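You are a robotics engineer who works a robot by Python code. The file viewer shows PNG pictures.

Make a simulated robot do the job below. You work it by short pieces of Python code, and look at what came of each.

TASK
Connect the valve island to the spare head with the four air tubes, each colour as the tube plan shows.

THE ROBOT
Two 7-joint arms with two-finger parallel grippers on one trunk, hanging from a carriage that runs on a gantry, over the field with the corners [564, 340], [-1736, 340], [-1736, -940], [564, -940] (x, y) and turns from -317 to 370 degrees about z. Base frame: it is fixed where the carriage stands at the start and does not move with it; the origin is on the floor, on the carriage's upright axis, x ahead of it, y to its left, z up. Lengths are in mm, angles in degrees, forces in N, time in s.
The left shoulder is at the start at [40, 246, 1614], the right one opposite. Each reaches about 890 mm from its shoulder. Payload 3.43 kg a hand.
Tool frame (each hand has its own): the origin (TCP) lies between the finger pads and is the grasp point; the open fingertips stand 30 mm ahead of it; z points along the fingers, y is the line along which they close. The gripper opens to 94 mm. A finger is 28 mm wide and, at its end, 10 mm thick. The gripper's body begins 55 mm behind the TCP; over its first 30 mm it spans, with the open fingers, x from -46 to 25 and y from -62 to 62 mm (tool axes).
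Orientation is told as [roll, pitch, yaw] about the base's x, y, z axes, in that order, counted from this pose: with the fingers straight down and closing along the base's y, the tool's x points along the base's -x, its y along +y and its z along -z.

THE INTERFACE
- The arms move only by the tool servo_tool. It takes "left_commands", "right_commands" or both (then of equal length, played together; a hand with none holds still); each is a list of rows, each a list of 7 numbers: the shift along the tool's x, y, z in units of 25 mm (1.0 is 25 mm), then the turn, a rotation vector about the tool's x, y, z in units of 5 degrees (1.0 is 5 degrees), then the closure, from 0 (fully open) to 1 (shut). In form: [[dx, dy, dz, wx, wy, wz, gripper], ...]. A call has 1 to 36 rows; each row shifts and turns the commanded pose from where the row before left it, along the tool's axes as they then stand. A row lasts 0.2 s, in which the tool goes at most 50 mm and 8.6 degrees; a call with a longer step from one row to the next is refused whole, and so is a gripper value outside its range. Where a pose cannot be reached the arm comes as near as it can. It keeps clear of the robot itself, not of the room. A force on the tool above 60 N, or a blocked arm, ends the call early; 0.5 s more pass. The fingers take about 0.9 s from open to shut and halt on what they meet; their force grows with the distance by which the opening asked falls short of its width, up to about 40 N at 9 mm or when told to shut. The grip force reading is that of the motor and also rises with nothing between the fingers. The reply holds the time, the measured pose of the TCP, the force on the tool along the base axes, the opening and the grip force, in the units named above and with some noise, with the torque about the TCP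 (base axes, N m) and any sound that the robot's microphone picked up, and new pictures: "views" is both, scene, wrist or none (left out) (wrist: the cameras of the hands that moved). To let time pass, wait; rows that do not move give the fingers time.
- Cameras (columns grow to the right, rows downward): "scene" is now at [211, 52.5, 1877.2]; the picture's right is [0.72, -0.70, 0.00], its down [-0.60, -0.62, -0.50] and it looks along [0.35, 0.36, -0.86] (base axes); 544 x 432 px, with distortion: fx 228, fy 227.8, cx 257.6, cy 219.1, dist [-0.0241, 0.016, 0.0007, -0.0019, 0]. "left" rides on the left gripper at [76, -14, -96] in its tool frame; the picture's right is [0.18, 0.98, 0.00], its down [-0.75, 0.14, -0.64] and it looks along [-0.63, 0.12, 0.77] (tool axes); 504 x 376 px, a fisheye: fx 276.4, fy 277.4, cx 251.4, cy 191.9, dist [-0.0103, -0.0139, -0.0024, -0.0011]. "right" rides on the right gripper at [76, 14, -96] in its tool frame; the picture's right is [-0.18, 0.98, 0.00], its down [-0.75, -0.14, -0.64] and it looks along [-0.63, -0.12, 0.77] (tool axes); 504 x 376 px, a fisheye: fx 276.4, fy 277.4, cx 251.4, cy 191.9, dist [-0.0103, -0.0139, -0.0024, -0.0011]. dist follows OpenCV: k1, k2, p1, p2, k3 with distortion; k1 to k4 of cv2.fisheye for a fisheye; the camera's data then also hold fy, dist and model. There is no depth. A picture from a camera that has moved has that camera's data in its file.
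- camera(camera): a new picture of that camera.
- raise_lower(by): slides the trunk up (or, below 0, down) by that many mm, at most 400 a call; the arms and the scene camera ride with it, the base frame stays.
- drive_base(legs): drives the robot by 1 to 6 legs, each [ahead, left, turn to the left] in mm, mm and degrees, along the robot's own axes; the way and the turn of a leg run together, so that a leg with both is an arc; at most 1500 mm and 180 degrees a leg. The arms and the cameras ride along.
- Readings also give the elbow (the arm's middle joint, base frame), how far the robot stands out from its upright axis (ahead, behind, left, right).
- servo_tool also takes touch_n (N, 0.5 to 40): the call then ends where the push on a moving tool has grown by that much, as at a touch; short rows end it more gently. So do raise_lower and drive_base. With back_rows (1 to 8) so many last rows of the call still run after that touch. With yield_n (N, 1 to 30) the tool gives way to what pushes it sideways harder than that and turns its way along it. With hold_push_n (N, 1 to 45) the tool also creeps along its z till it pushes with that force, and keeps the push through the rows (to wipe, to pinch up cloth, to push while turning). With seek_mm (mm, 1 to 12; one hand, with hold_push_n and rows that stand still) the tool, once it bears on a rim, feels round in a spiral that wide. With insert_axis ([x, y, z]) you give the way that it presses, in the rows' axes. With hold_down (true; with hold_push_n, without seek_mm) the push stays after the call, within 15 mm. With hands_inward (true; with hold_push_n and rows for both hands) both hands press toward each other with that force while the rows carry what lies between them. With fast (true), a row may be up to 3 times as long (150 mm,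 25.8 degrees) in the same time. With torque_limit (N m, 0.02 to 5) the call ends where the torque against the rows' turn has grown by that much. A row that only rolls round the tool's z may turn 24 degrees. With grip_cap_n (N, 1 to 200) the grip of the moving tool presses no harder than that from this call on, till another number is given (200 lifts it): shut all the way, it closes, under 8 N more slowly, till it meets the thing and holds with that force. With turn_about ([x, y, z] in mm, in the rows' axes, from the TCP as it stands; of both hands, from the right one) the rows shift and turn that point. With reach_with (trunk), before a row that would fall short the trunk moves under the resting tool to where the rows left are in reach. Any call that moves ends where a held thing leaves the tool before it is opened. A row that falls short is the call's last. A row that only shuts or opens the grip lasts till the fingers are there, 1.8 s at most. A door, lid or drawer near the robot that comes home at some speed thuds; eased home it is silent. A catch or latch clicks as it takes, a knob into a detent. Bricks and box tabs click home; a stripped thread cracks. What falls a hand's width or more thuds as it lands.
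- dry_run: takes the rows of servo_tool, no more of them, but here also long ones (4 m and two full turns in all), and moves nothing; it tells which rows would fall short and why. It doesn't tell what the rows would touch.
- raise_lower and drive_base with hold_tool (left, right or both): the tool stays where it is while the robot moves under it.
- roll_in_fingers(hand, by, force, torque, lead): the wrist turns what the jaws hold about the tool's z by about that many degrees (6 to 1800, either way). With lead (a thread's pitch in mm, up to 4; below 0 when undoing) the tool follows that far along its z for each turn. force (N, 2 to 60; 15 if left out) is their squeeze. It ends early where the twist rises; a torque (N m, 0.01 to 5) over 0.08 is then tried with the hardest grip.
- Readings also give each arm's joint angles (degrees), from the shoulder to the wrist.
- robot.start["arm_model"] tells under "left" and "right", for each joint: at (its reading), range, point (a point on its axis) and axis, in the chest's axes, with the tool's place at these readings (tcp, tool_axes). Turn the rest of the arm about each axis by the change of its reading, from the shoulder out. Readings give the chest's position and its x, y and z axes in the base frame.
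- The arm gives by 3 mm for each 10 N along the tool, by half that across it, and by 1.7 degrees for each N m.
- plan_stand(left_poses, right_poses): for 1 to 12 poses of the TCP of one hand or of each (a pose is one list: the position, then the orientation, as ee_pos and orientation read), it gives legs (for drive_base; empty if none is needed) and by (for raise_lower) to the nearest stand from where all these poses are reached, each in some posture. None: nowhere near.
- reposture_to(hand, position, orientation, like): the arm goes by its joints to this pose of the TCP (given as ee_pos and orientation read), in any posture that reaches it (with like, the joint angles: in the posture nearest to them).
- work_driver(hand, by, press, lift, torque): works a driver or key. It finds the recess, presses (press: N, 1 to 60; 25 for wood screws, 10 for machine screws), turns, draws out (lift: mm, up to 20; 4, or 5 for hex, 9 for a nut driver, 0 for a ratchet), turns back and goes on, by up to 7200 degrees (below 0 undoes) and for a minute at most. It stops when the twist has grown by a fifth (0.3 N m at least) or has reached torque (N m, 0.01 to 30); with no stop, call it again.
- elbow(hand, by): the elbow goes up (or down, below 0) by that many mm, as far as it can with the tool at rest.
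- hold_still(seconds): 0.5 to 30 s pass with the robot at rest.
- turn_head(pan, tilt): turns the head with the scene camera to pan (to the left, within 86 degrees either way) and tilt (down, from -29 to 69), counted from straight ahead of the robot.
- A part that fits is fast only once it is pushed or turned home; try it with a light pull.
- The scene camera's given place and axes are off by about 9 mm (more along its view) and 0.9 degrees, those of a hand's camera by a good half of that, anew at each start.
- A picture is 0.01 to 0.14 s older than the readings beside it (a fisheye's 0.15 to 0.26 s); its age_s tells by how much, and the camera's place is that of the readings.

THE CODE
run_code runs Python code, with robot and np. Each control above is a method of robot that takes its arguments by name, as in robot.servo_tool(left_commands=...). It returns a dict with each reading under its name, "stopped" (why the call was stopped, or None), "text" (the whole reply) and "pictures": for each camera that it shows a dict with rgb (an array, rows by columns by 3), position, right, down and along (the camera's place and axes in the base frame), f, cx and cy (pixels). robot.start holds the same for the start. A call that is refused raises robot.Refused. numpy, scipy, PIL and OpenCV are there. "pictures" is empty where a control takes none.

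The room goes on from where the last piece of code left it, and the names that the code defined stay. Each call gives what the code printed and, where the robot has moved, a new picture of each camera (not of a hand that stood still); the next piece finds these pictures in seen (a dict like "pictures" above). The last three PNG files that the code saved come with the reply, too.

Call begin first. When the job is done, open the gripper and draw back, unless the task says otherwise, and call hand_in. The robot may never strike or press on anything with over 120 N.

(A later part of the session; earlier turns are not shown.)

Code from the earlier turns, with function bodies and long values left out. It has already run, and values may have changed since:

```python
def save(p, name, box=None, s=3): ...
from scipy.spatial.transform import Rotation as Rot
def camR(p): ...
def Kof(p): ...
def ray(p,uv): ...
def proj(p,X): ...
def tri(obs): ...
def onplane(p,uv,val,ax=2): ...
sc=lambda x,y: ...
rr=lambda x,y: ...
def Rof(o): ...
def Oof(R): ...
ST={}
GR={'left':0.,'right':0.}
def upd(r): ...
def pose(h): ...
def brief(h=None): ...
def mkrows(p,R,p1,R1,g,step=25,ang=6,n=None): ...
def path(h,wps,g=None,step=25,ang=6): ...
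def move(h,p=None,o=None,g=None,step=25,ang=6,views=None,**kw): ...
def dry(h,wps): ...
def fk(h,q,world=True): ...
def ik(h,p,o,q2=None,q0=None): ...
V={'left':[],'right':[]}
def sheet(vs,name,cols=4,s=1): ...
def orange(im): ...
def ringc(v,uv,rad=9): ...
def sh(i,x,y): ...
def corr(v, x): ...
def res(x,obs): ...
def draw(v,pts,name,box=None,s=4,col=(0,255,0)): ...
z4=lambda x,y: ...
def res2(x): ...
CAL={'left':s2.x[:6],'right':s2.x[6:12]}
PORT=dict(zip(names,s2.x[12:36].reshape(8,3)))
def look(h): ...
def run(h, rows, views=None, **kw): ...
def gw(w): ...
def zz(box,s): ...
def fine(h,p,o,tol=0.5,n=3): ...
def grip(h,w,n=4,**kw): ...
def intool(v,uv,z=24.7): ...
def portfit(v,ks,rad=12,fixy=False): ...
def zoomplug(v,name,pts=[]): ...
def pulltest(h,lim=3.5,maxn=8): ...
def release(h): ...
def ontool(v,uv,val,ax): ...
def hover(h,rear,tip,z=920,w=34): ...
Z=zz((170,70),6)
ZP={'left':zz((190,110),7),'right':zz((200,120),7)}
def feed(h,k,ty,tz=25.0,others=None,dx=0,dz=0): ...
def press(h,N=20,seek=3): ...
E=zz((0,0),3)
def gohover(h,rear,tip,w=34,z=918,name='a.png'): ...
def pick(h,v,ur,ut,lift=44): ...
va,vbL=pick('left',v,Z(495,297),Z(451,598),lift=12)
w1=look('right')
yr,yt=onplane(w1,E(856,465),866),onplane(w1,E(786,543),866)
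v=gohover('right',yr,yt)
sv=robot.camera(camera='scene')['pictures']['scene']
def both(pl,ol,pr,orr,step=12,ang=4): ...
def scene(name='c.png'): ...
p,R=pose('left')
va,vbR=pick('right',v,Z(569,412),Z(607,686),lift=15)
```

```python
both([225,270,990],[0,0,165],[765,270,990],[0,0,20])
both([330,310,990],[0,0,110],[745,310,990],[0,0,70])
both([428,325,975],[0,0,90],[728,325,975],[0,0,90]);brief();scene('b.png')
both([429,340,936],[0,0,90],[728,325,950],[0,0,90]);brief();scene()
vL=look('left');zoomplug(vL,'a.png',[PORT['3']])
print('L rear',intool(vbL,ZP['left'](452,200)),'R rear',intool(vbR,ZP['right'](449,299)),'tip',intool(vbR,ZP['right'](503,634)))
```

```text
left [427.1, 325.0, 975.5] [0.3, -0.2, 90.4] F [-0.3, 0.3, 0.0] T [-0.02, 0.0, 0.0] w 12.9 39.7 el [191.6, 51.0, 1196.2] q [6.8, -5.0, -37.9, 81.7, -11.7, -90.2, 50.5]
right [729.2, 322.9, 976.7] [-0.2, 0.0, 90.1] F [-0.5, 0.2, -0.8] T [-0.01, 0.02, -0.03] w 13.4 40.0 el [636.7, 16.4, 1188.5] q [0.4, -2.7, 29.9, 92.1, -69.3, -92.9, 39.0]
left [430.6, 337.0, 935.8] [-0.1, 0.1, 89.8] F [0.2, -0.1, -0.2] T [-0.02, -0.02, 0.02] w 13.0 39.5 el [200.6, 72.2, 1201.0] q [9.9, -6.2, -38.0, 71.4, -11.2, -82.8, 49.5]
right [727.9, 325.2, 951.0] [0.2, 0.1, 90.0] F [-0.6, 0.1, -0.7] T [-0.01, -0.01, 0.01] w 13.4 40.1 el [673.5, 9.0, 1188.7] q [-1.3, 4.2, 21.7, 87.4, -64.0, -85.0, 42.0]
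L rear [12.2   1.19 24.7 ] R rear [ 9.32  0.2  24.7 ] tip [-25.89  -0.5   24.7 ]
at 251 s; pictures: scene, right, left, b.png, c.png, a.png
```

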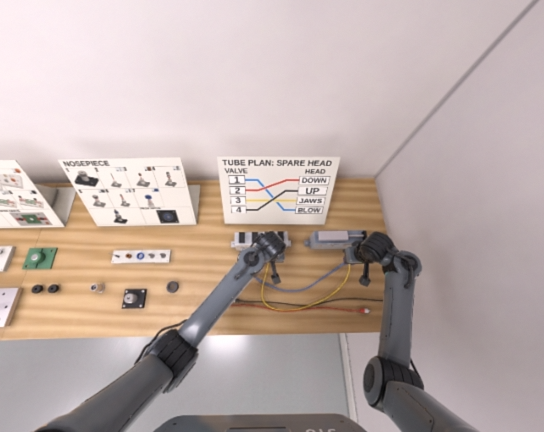

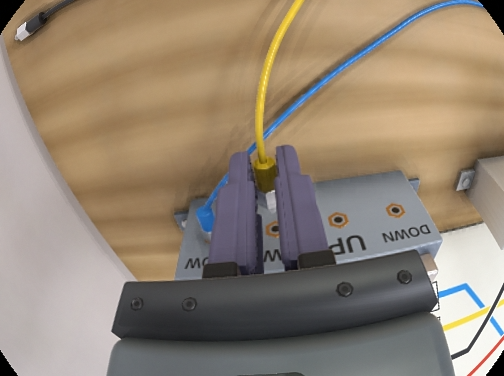

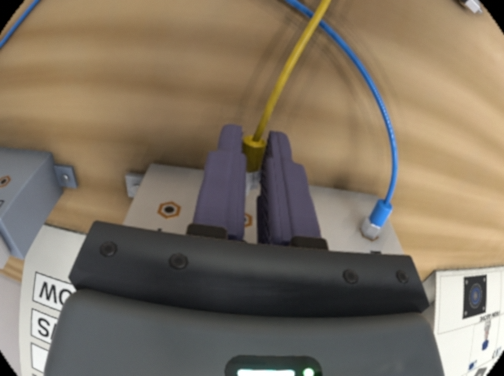

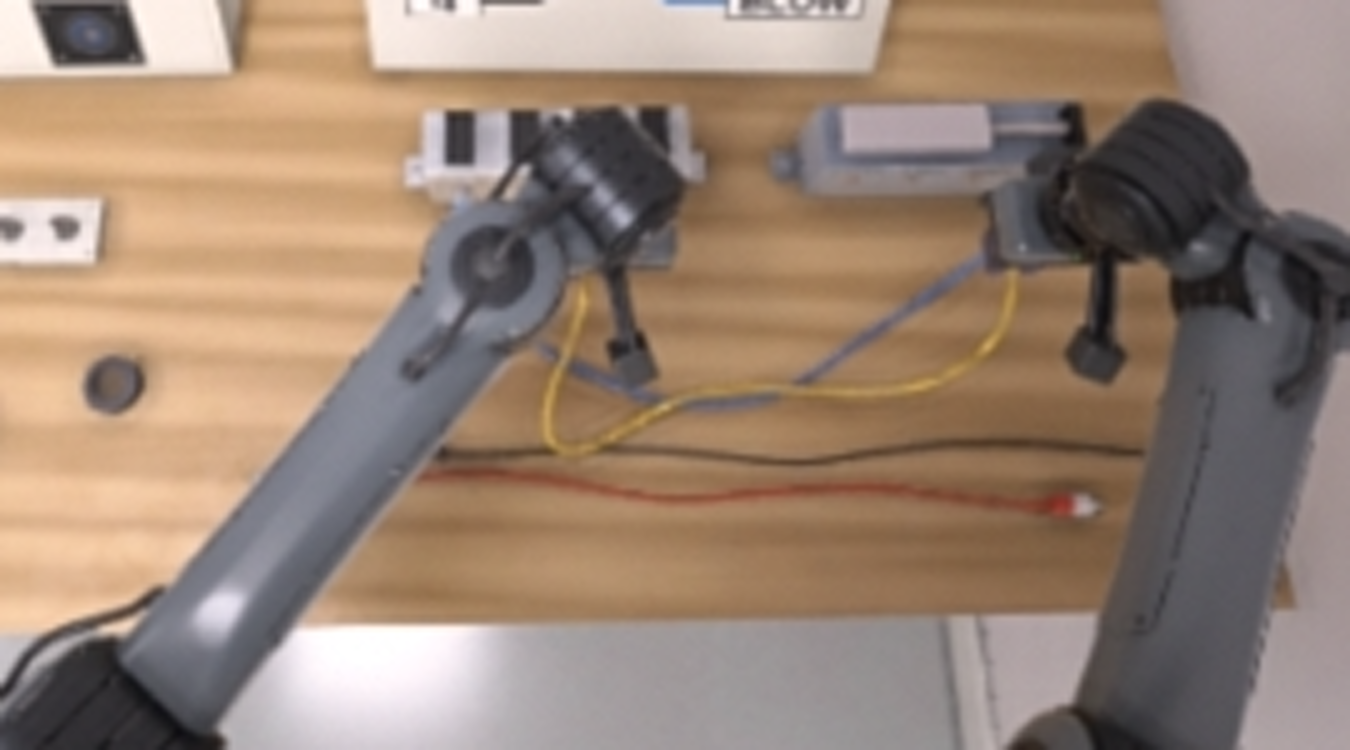

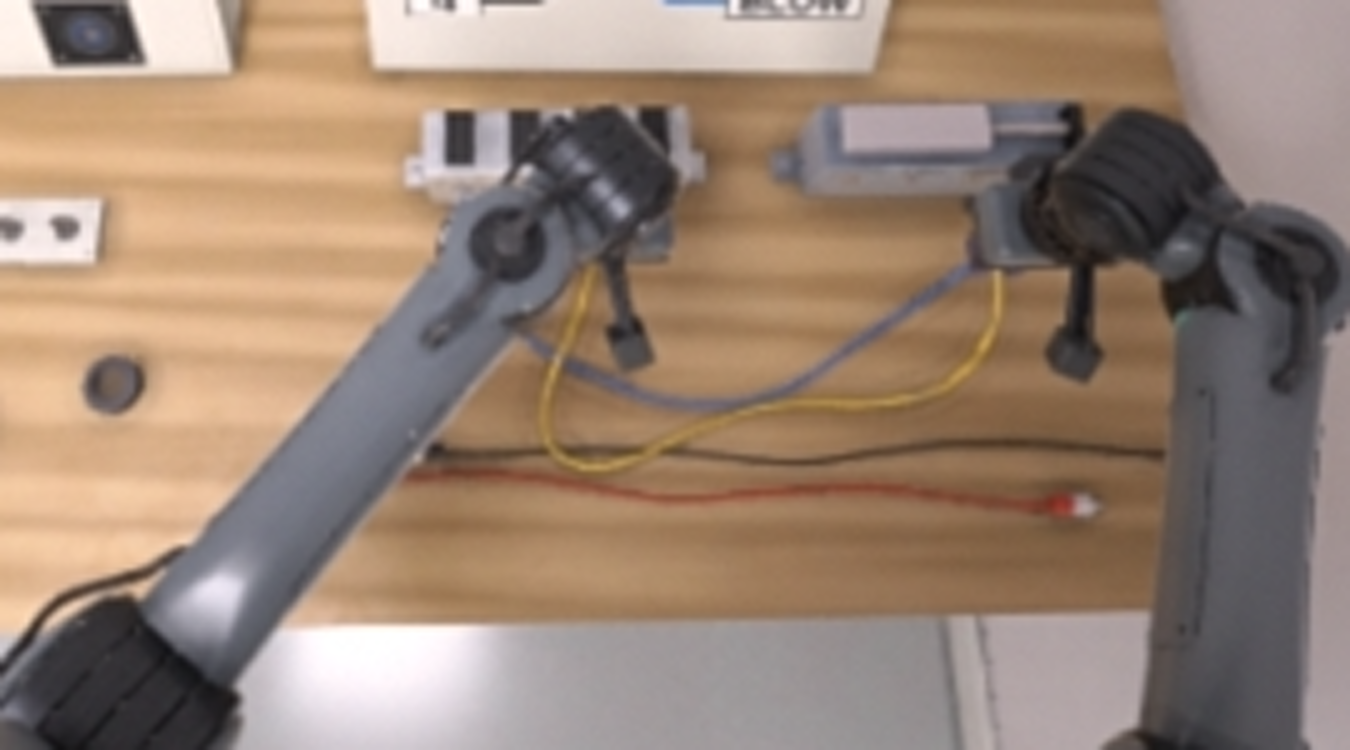

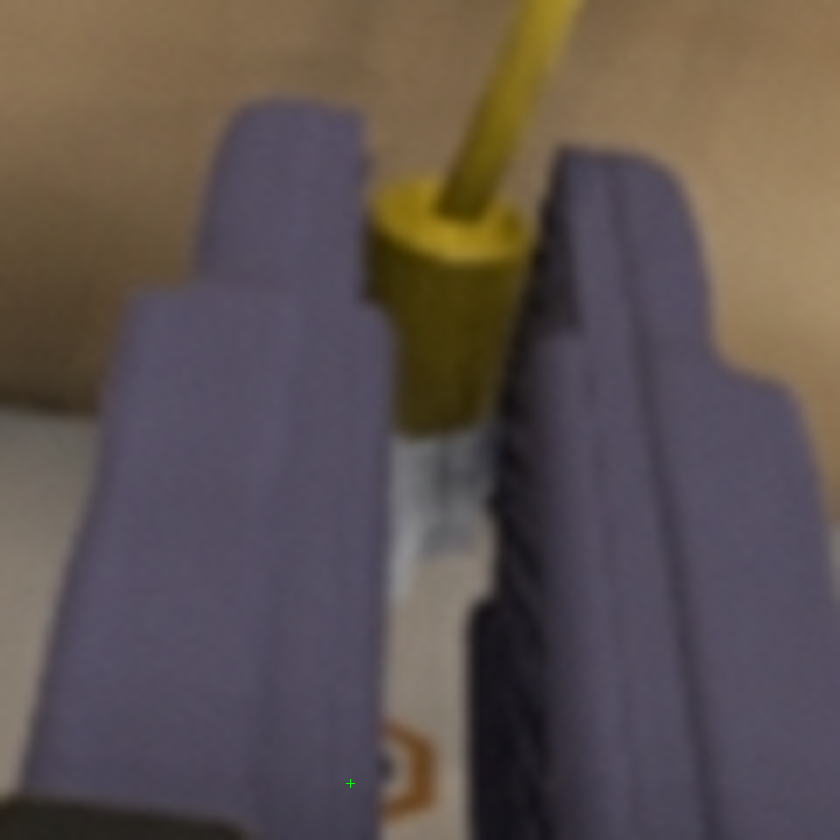

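```python
for h in V:
    for v in V[h][:6]:
        print(h,v['tR'].T@(v['position']-v['tp']),Rot.from_matrix(v['tR'].T@camR(v)).as_euler('xyz',degrees=True))
for v in (vbL,vL,vbR): print(v['tR'].T@(v['position']-v['tp'])-CAL[v['h']][:3],Rot.from_matrix(v['tR'].T@camR(v)@Rot.from_rotvec(np.radians(CAL[v['h']][3:])).as_matrix().T).as_euler('xyz',degrees=True))
portfit(vL,'4',14)
```

```text
left [ 76.34 -14.9  -96.94] [-39.99  -0.14  79.41]
left [ 76.73 -15.54 -95.98] [-40.12   0.04  79.51]
left [ 75.46 -15.96 -96.32] [-39.96   0.08  79.4 ]
left [ 77.33 -14.95 -95.04] [-39.88  -0.07  79.46]
left [ 75.81 -15.83 -96.15] [-39.91   0.15  79.49]
left [ 75.64 -13.64 -96.83] [-39.99  -0.    79.59]
right [ 77.62  15.43 -97.83] [-39.98   0.04 100.74]
right [ 75.49  14.2  -95.89] [-39.91   0.06 100.5 ]
right [ 76.89  13.2  -96.89] [-39.89   0.07 100.64]
right [ 77.11  14.72 -97.39] [-40.05  -0.08 100.48]
right [ 75.29  15.07 -96.13] [-39.91  -0.08 100.64]
right [ 77.22  12.74 -96.57] [-39.9   -0.03 100.58]
[ 77.58 -14.   -96.58] [-39.97  -0.08  79.48]
[ 76.12 -14.73 -95.94] [-39.93  -0.07  79.41]
[ 77.65  13.54 -96.05] [-40.03  -0.04 100.62]
4 [168.21 211.69] [168.79 209.68] [ 0.04  0.   -1.93]
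offset [ 0.04 -0.   -1.93] res [-0.  0. -0.]
at 251 s; pictures: none, as the robot has not moved
```

```python
v=feed('left','3',1.0,tz=24.5,others='4')
```

```text
left [427.6, 357.7, 934.1] [-0.1, 0.1, 89.8] F [-0.2, -0.1, -0.4] T [0.01, 0.01, 0.0] w 13.0 39.6 el [204.1, 85.9, 1206.7] q [12.5, -7.3, -36.3, 67.3, -11.5, -81.5, 48.3]
4 [163.05 189.79] [163.93 189.13] [-0.39  0.   -0.72]
offset [-0.39  0.   -0.72] res [ 0. -0.  0.]
  >> stopped in row 8 (left hand): the force on the tool changed by as much as was asked; the commanded pose now lies on the row's line, as far along as the tool got
left [428.5, 365.3, 931.6] [0.0, -0.1, 90.3] F [0.0, -0.1, -1.0] T [-0.02, -0.01, 0.02] w 13.0 39.8 el [208.5, 90.2, 1208.9] q [13.4, -7.8, -35.8, 65.7, -11.2, -80.9, 48.1]
at 255 s; pictures: scene, left, a.png
```

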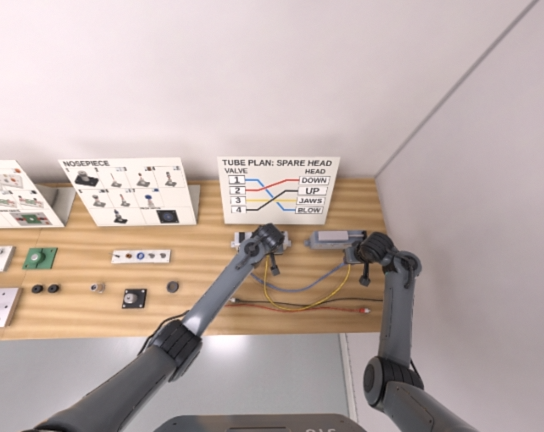

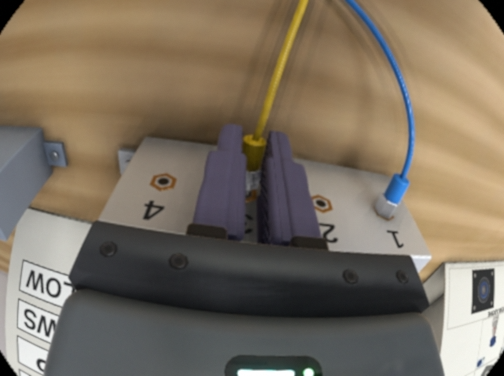

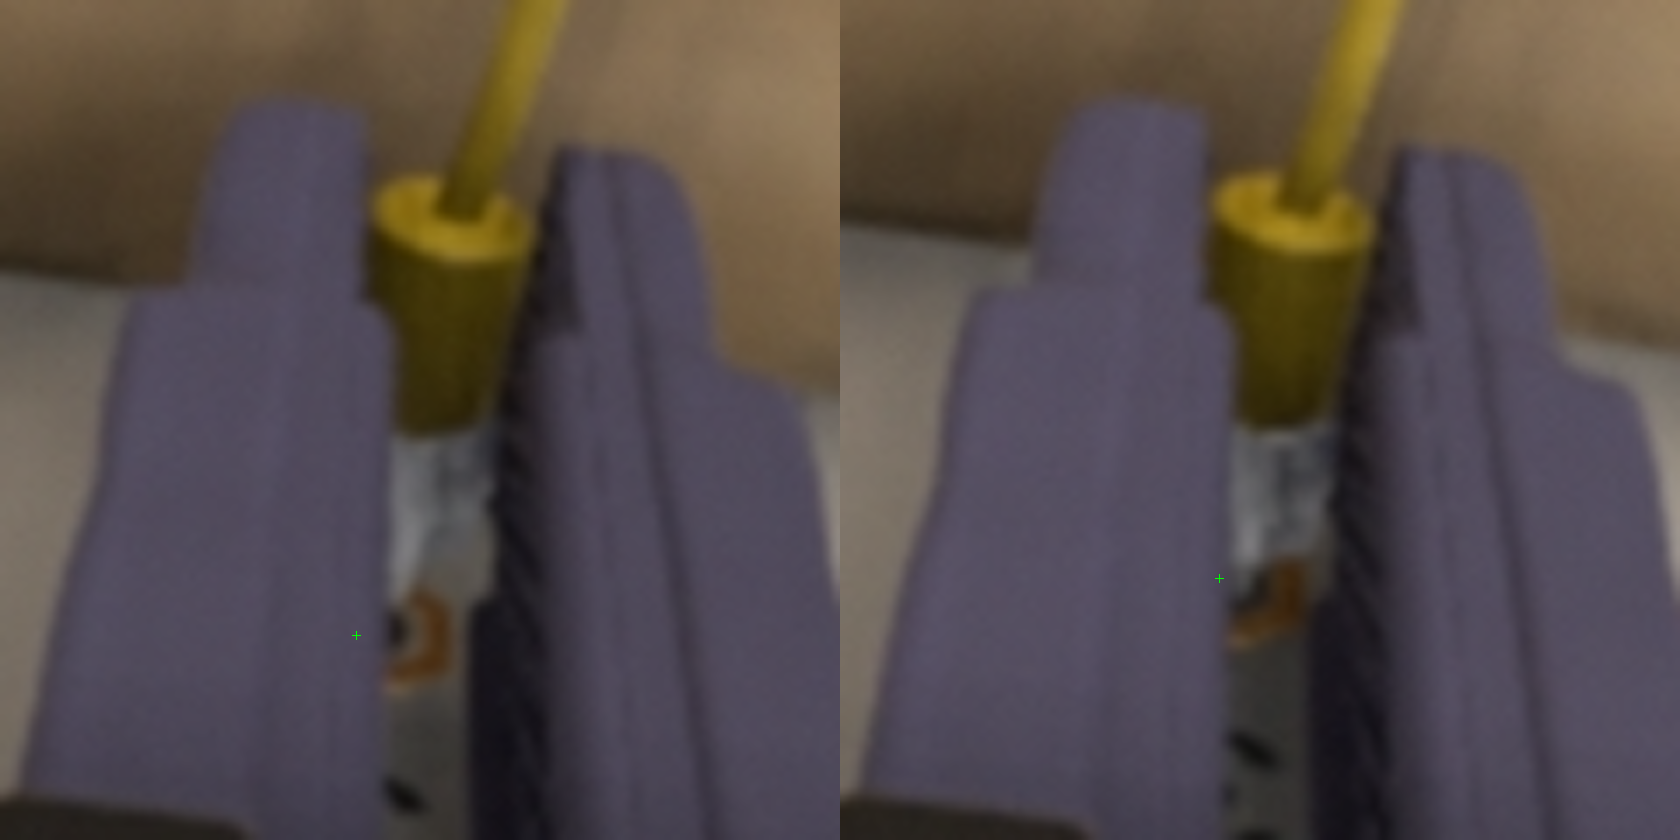

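```python
ok=press('left')
if ok and pulltest('left'):
    release('left');move('left',[330,260,995],[0,0,90]);brief('left')
    v=feed('right','J',0.5,tz=25,others='DU')
```

```text
>> the left tool went since the first touch: [-0.3, 8.5, 1.1]
  >> the left upper arm leant on something, up to 70 N
  >> heard: snap
  >> hardest press of base, trunk or arm so far: 70 N
  >> stopped in row 10 (right hand): the arm was blocked; the commanded pose is now the measured one
left [429.4, 373.8, 932.7] [0.4, 3.9, 89.5] F [3.9, -5.4, 1.4] T [-0.15, -0.08, -0.03] w 13.5 39.6 el [220.5, 107.7, 1216.4] q [16.2, -10.6, -31.6, 60.4, -12.9, -83.1, 45.7]
  >> the left upper arm leant on something, up to 30 N
  >> hardest press of base, trunk or arm so far: 70 N
  pull 1 [429.4, 373.7, 932.7] [0.3, 3.9, 89.6] [4.0, 0.0, -2.4]
  >> hardest press of base, trunk or arm so far: 70 N
  pull 2 [429.3, 373.7, 932.6] [0.3, 3.8, 89.4] [3.4, 2.5, -3.6]
  >> hardest press of base, trunk or arm so far: 70 N
  pull 3 [429.4, 373.6, 932.6] [0.4, 3.6, 89.7] [1.7, 2.6, -0.8]
  >> hardest press of base, trunk or arm so far: 70 N
  pull 4 [429.4, 373.5, 932.6] [0.4, 3.5, 89.6] [2.1, 4.0, -2.2]
  >> hardest press of base, trunk or arm so far: 70 N
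  >> hardest press of base, trunk or arm so far: 70 N
  >> hardest press of base, trunk or arm so far: 70 N
  >> hardest press of base, trunk or arm so far: 70 N
  >> hardest press of base, trunk or arm so far: 70 N
left [332.1, 260.4, 996.1] [0.1, -0.3, 89.6] F [-0.5, 0.2, 0.4] T [0.0, 0.03, -0.01] w 29.2 0.1 el [131.7, -40.7, 1188.6] q [-9.8, 4.6, -30.2, 105.2, -13.9, -94.4, 44.2]
  >> hardest press of base, trunk or arm so far: 70 N
  >> hardest press of base, trunk or arm so far: 70 N
right [728.1, 356.8, 933.3] [0.2, 0.1, 90.0] F [0.6, -0.4, -0.8] T [0.02, 0.02, 0.0] w 13.4 40.2 el [698.7, 33.9, 1196.7] q [2.6, 9.5, 14.0, 79.3, -56.7, -79.5, 41.4]
D [412.85 195.1 ] [412.65 195.9 ] [0.51 0.   0.71]
U [347.5  205.98] [347.04 206.68] [0.46 0.   0.55]
offset [0.47 0.02 0.61] res [-0.01 -0.09  0.01  0.08  0.  ]
  >> hardest press of base, trunk or arm so far: 70 N
  >> stopped in row 5 (right hand): the force on the tool changed by as much as was asked; the commanded pose now lies on the row's line, as far along as the tool got
right [728.5, 361.1, 933.8] [0.2, 0.1, 90.0] F [-0.3, -0.1, 0.2] T [0.02, -0.02, 0.01] w 13.4 39.9 el [700.2, 34.7, 1193.8] q [3.3, 9.8, 13.7, 78.5, -56.3, -79.3, 41.2]
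at 274 s; hardest press of base, trunk or arm so far: 70 N; pictures: scene, right, left, b.png, a.png
```

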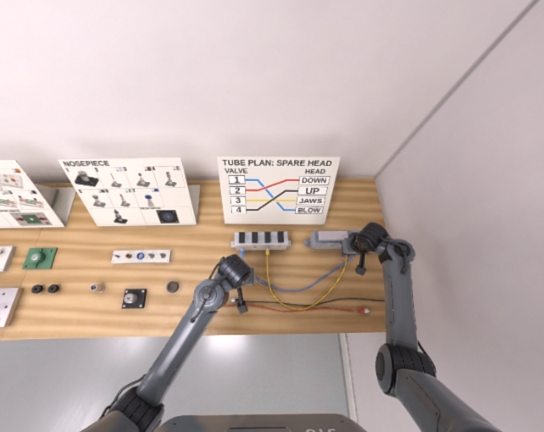

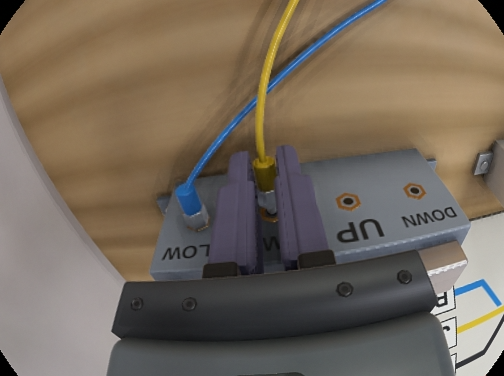

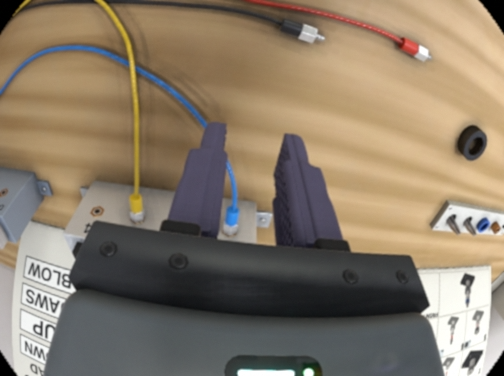

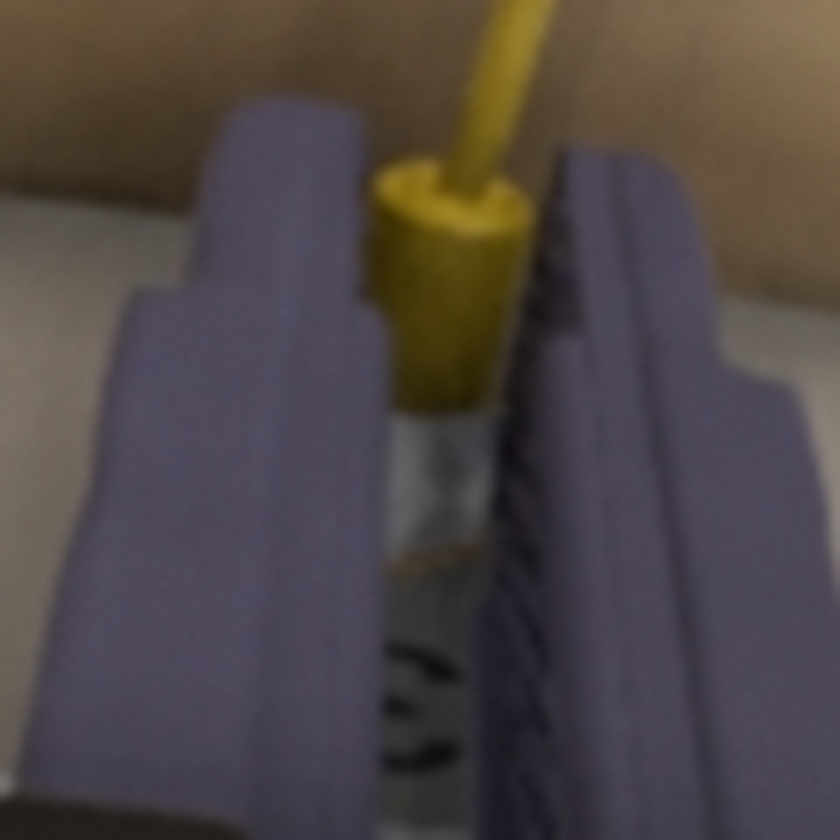

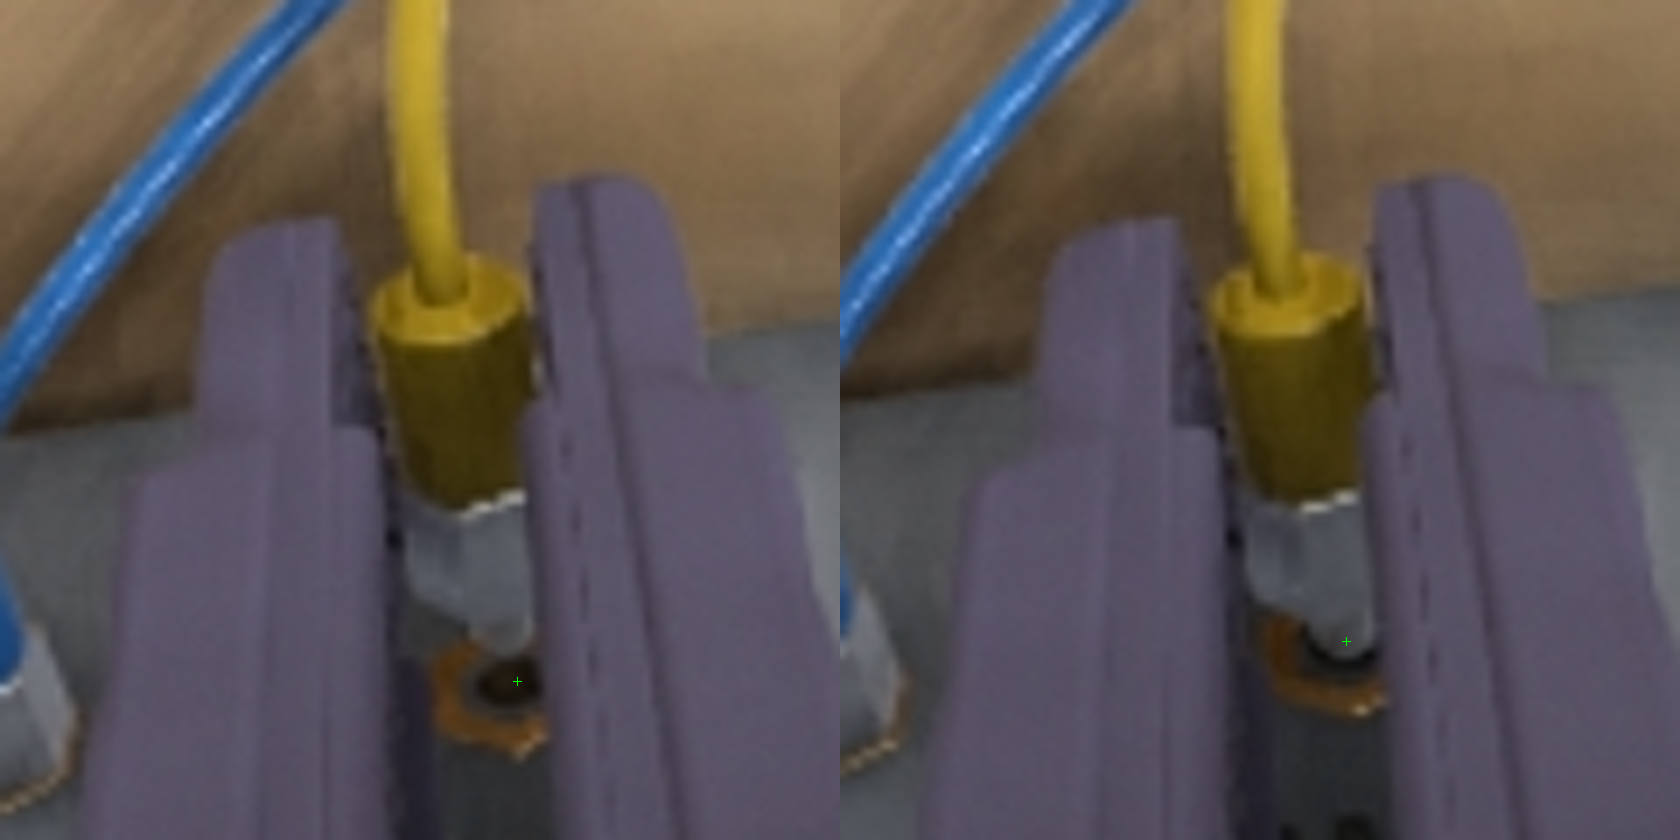

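```python
def _run(h,rows,views=None,**kw):
    for i in range(0,len(rows),36):
        r=upd(robot.servo_tool(**{h+'_commands':rows[i:i+36]},**kw))
        GR[h]=rows[i:i+36][-1][6]
        known=('time_s','left_','right_','trunk travel','robot x','stands out','chest','head pan','left joints allow','right joints allow','stops so far','hardest press of base, trunk or arm so far: 70')
        for l in r['text'].split('\n'):
            if l and not l.startswith(known): print('  >>',l)
        if 'leant' in r['text']: raise RuntimeError('leant')
        if any('out of reach' in k for k in r): raise RuntimeError('fell short')
        if r['stopped']:
            if not kw: raise RuntimeError('stopped: '+str(r['stopped']))
            break
    return r
def press(h,N=20,seek=3):
    q=ST[h+'_joint angles']
    assert q[1]>3 and ST['right_elbow'][0]<770,('elbow',q,ST['right_elbow'])
    r=_run(h,[[0,0,0,0,0,0,1]]*10,hold_push_n=N,seek_mm=seek,insert_axis=[-1,0,0])
    v=look(h);brief(h);zoomplug(v,'b.png')
    return 'snap' in str(r.get('heard',''))
ok=press('right')
if ok: print(pulltest('right'))
```

```text
>> the right tool went since the first touch: [-0.3, 8.9, 1.4]
  >> heard: snap
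  >> stopped in row 10 (right hand): it sank and bears again, or is held from two sides; the commanded pose is now the measured one
right [726.6, 372.5, 935.7] [-0.3, 5.0, 89.6] F [0.8, -5.6, 1.3] T [-0.06, 0.02, 0.02] w 13.4 40.1 el [695.7, 68.4, 1201.3] q [8.6, 8.2, 15.1, 72.4, -56.9, -85.3, 40.2]
  pull 1 [726.6, 372.4, 935.6] [-0.3, 4.7, 89.9] [-0.3, -3.8, 2.5]
  pull 2 [726.5, 372.4, 935.6] [-0.3, 4.7, 89.7] [1.7, -1.6, 1.6]
  pull 3 [726.5, 372.4, 935.6] [-0.4, 4.5, 89.6] [2.2, 0.5, -1.4]
  pull 4 [726.6, 372.3, 935.5] [-0.3, 4.4, 89.7] [0.8, 2.1, -1.0]
  pull 5 [726.6, 372.3, 935.5] [-0.3, 4.4, 89.7] [1.2, 2.6, -1.5]
  pull 6 [726.5, 372.2, 935.5] [-0.2, 4.3, 89.7] [1.8, 7.8, -7.3]
True
at 284 s; hardest press of base, trunk or arm so far: 70 N; pictures: scene, right, b.png
```

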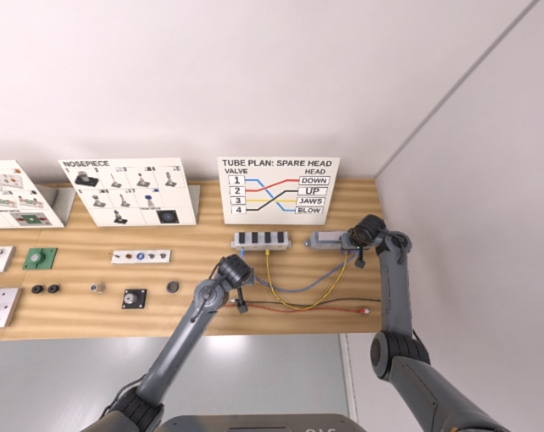

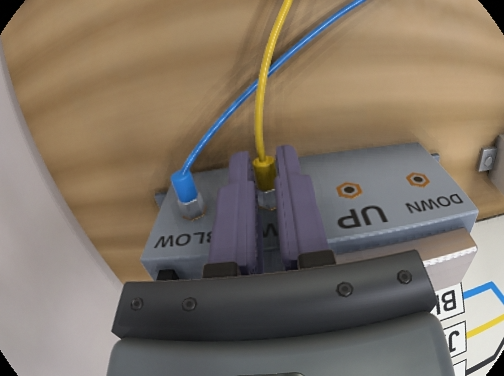

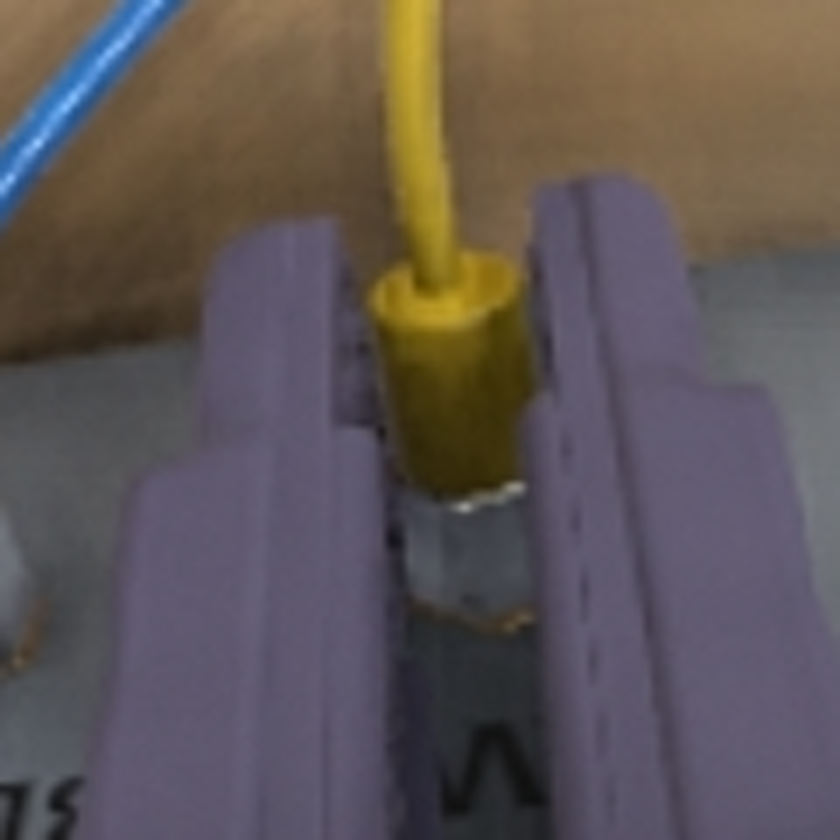

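```python
release('right');move('right',[740,260,990],[0,0,70],g=0);w1=look('right');brief('right');draw(w1,[],'b.png',None,3)
r=upd(robot.drive_base(legs=[[-50,0,0]]));print(r['stopped'],ST['robot x, y, heading'])
v=gohover('left',np.array([213.6,178.5,866]),np.array([175.7,181.4,866]));scene();
```

```text
right [735.0, 262.1, 991.0] [-0.3, 0.1, 69.8] F [-1.2, 0.6, -0.2] T [0.0, -0.03, 0.03] w 93.8 0.0 el [585.2, -26.0, 1192.9] q [-6.8, -11.9, 38.4, 105.4, -62.7, -95.8, 42.8]
None [389.6, -101.6, 90.1]
hover [203.13 179.3 ] 175.62441642724934
left [205.7, 178.8, 918.8] [-0.2, 0.2, 175.5] F [0.2, -0.2, -0.5] T [0.02, -0.02, 0.01] w 33.6 0.0 el [137.5, -162.1, 1201.7] q [-22.1, 1.9, -14.1, 101.9, 18.7, -79.2, 81.1]
at 297 s; hardest press of base, trunk or arm so far: 70 N; pictures: scene, right, left, b.png, a.png, c.png
```

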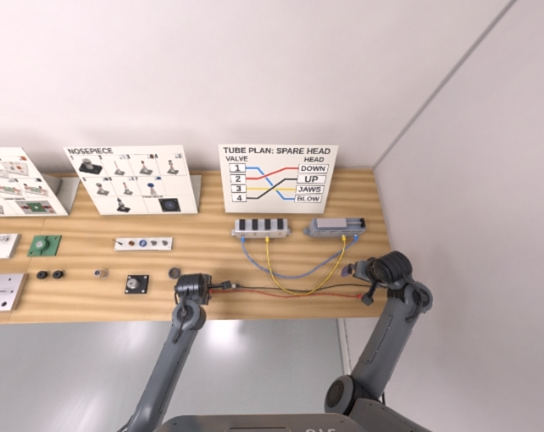

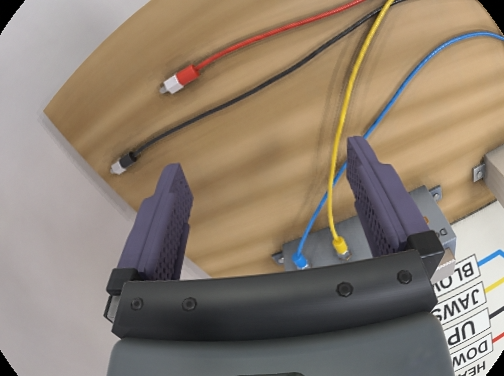

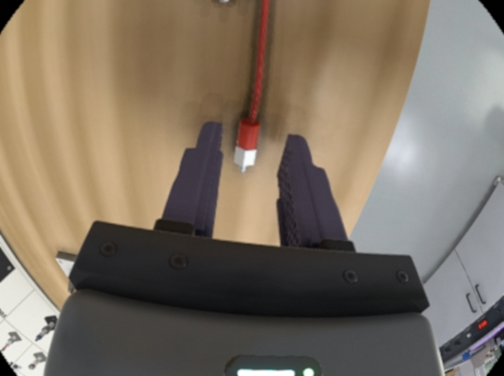

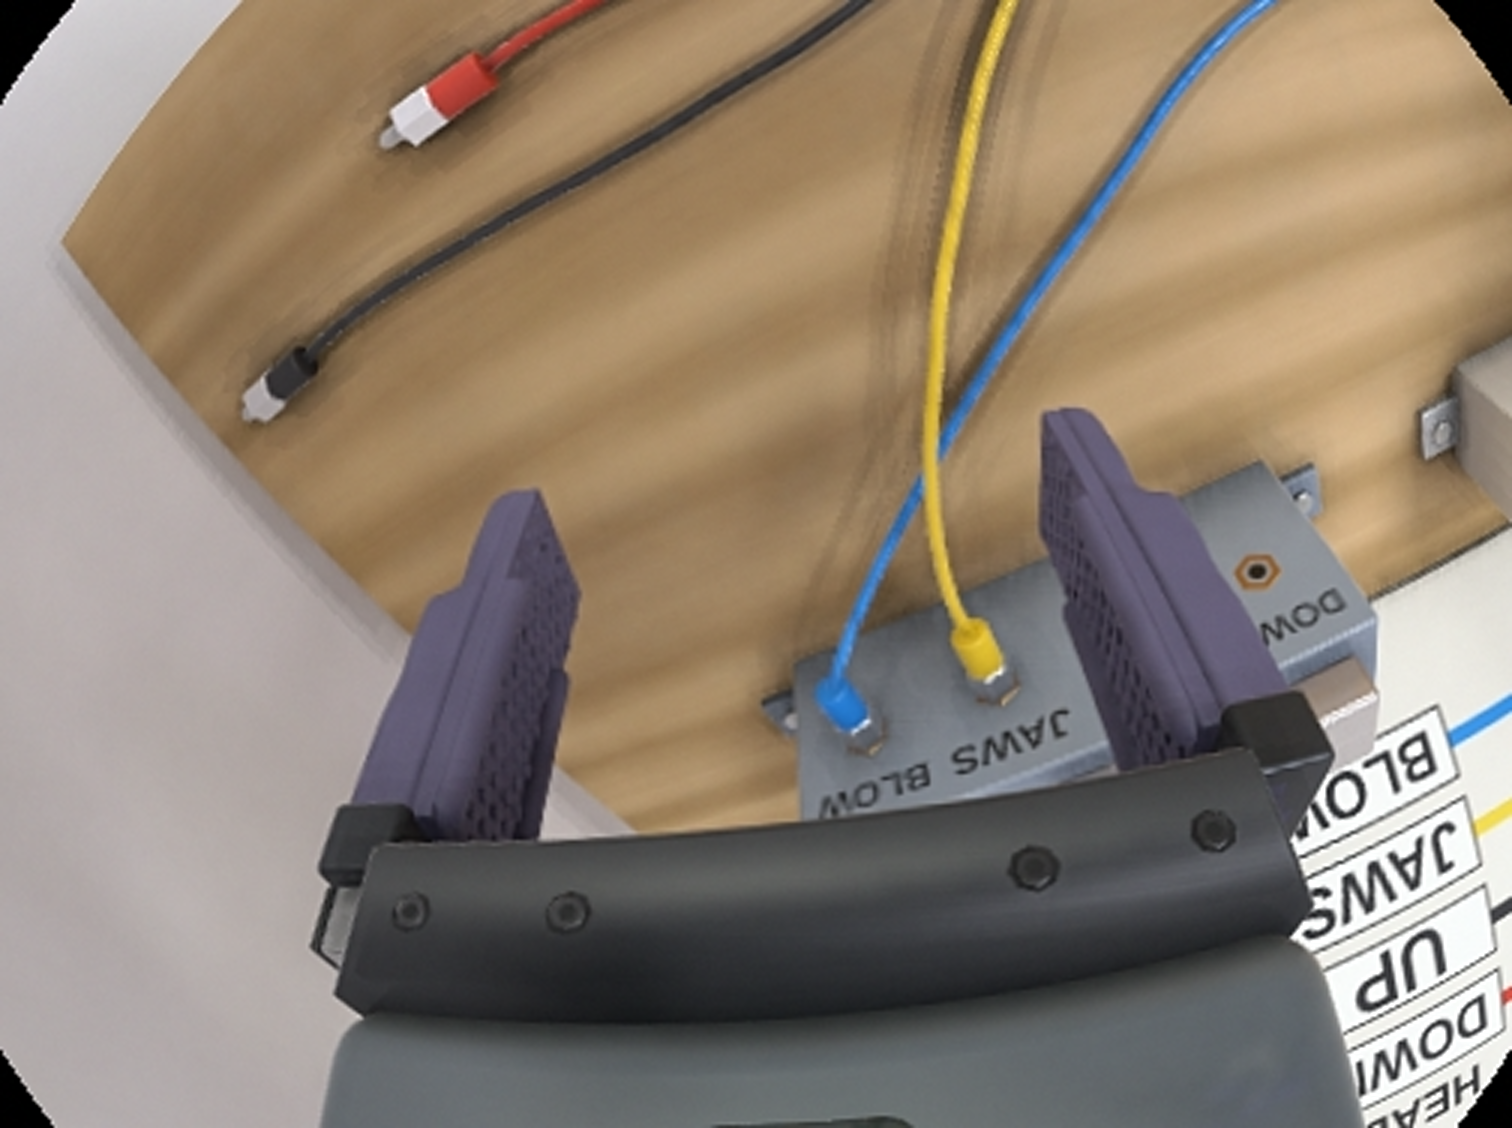

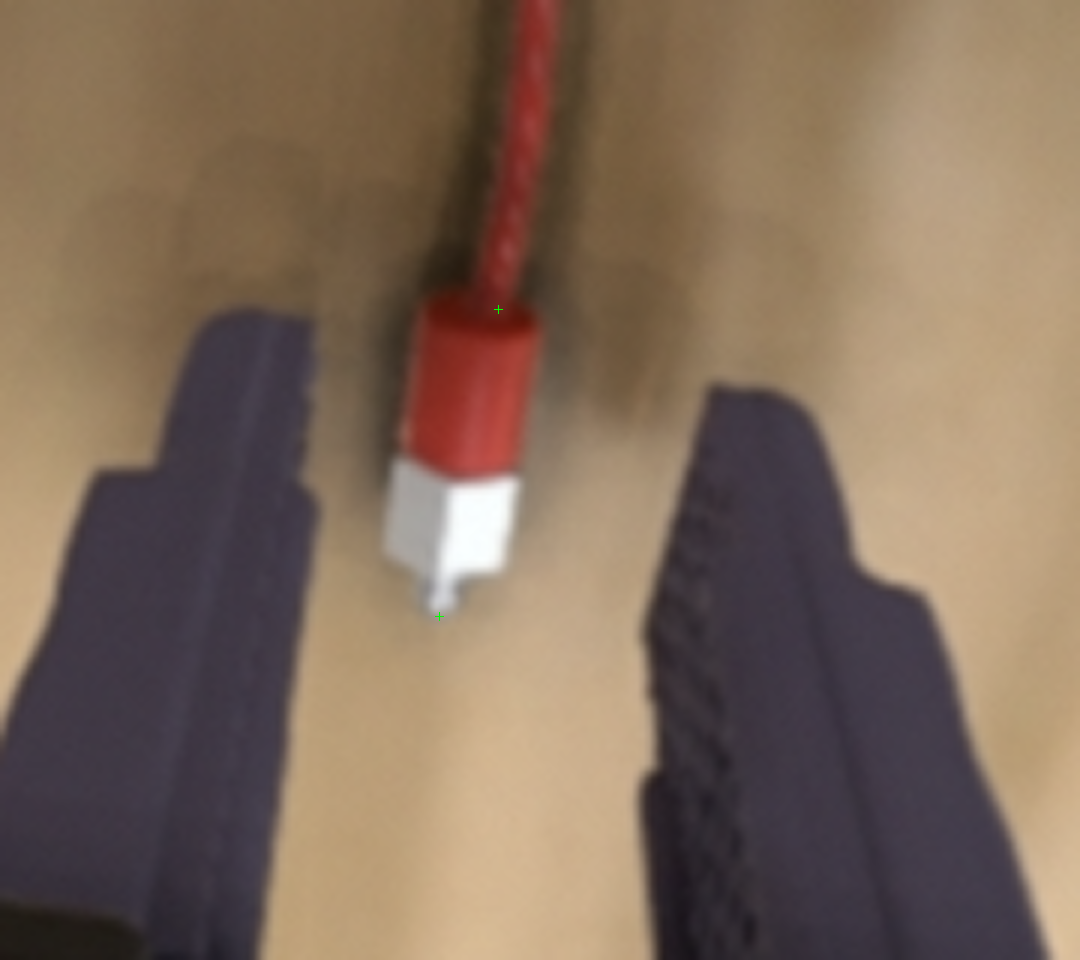

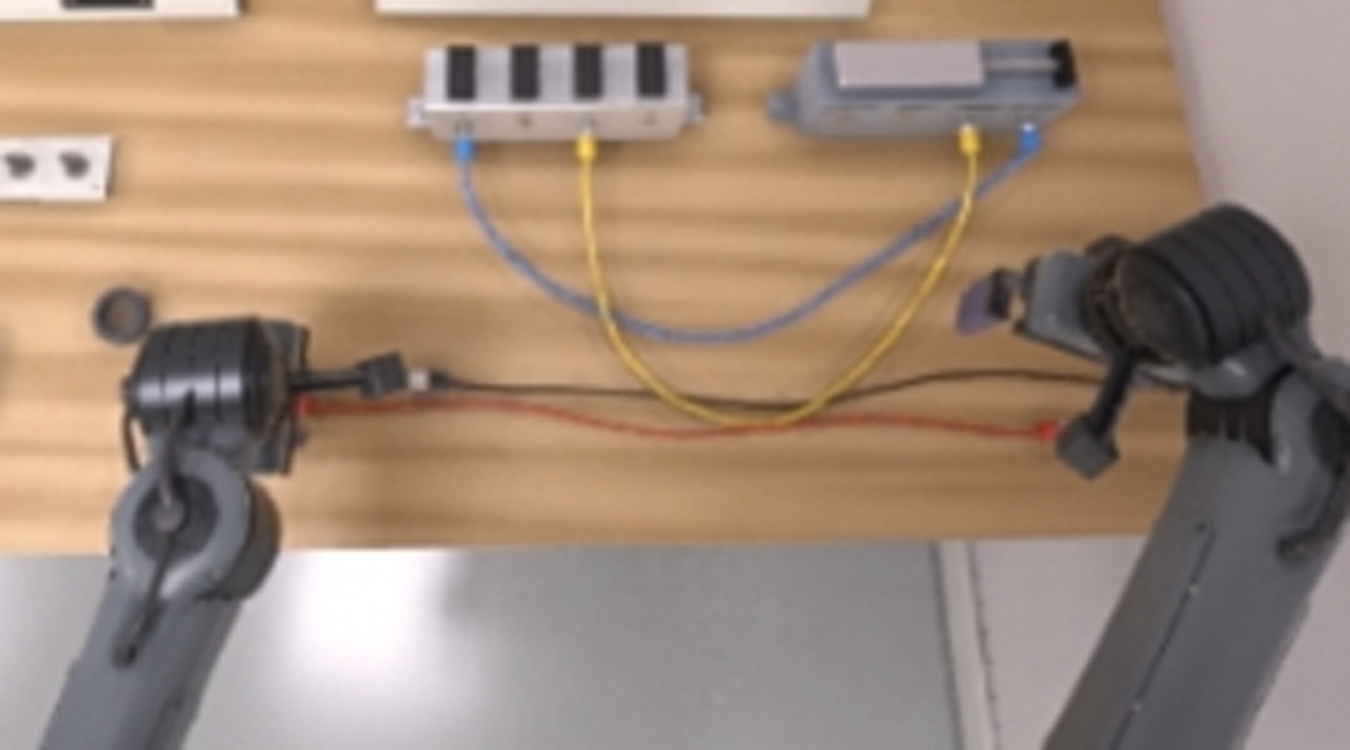

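```python
va,vbL=pick('left',v,Z(482,315),Z(438,610),lift=12)
rr_,rt_=onplane(w1,E(487,70),866),onplane(w1,E(383,141),866);print(rr_,rt_)
print(fk('right',ST['right_joint angles'])[2][3:]);brief('right')
g,yaw=hover('right',rr_,rt_)
for q2 in(-10,-5,0,5,10):
    q,e,el=ik('right',np.array([*g,900]),[0,0,yaw],q2,[-15,q2,25,100,0,-80,50]);print(q,e,fk('right',q)[2][3:6].ravel())
```

```text
rear [212.84 179.99 866.  ] tip [176.58 181.52 866.  ] len 36.296655613709085 grasp [202.35 180.43] 177.57772424809002
  >> stopped in row 9 (left hand): the force on the tool changed by as much as was asked; the commanded pose now lies on the row's line, as far along as the tool got
left [202.9, 179.4, 891.0] [0.2, -0.2, 177.5] F [0.7, -0.6, 1.0] T [0.03, 0.0, 0.01] w 33.6 0.1 el [149.3, -153.4, 1198.4] q [-20.9, -0.3, -12.0, 96.1, 18.4, -75.2, 81.0]
STOPPED stopped in row 9 (left hand): the force on the tool changed by as much as was asked; the commanded pose now lies on the row's line, as far along as the tool got
left [202.0, 178.2, 890.3] [0.2, -0.2, 177.5] F [-0.3, 1.1, -0.2] T [0.0, 0.01, 0.0] w 13.0 40.4 el [154.3, -156.0, 1200.0] q [-21.0, -0.3, -12.1, 96.3, 18.5, -75.3, 81.0]
left [200.6, 180.3, 902.7] [0.2, -0.2, 177.5] F [-0.7, -0.2, -0.1] T [-0.01, -0.01, 0.03] w 13.0 39.2 el [145.6, -156.2, 1203.9] q [-21.4, 0.5, -12.7, 98.7, 19.2, -77.3, 80.9]
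[763.94 154.6  866.  ] [800.34 151.46 866.  ]
[[ 584.42  -77.54 1191.45]
 [ 765.18  141.87 1173.45]
 [ 735.07  213.55 1181.06]
 [ 735.19  213.43 1126.06]]
right [734.3, 210.8, 991.5] [-0.1, 0.3, 69.9] F [-0.4, 0.5, 0.3] T [0.0, 0.02, 0.01] w 93.8 0.1 el [584.4, -80.1, 1191.9] q [-6.8, -11.9, 38.4, 105.4, -62.7, -95.8, 42.8]
[-17.88 -10.    30.96  97.83  -4.26 -77.41  66.59] 0.0 [ 592.13 -139.96 1199.09  738.24   86.6  1107.09  774.42  153.68 1090.  ]
[-19.47  -5.01  30.46  96.94 -24.72 -76.44  88.55] 0.0 [ 621.33 -149.8  1199.01  765.98   78.24 1108.38  774.42  153.68 1090.  ]
[-20.18  -0.01  28.74  95.64 -38.46 -74.55 105.  ] 0.0 [ 650.09 -153.43 1200.03  787.57   79.57 1110.88  774.42  153.69 1090.  ]
[-20.67   4.99  25.88  94.46 -47.47 -72.03 117.83] 0.0 [ 678.18 -154.77 1202.88  803.31   85.25 1114.16  774.42  153.69 1090.  ]
[-21.09   9.99  22.22  93.58 -53.2  -69.07 128.18] 0.0 [ 705.55 -154.78 1207.68  814.4    92.69 1117.96  774.42  153.69 1090.  ]
at 305 s; hardest press of base, trunk or arm so far: 70 N; pictures: scene, left, a.png
```

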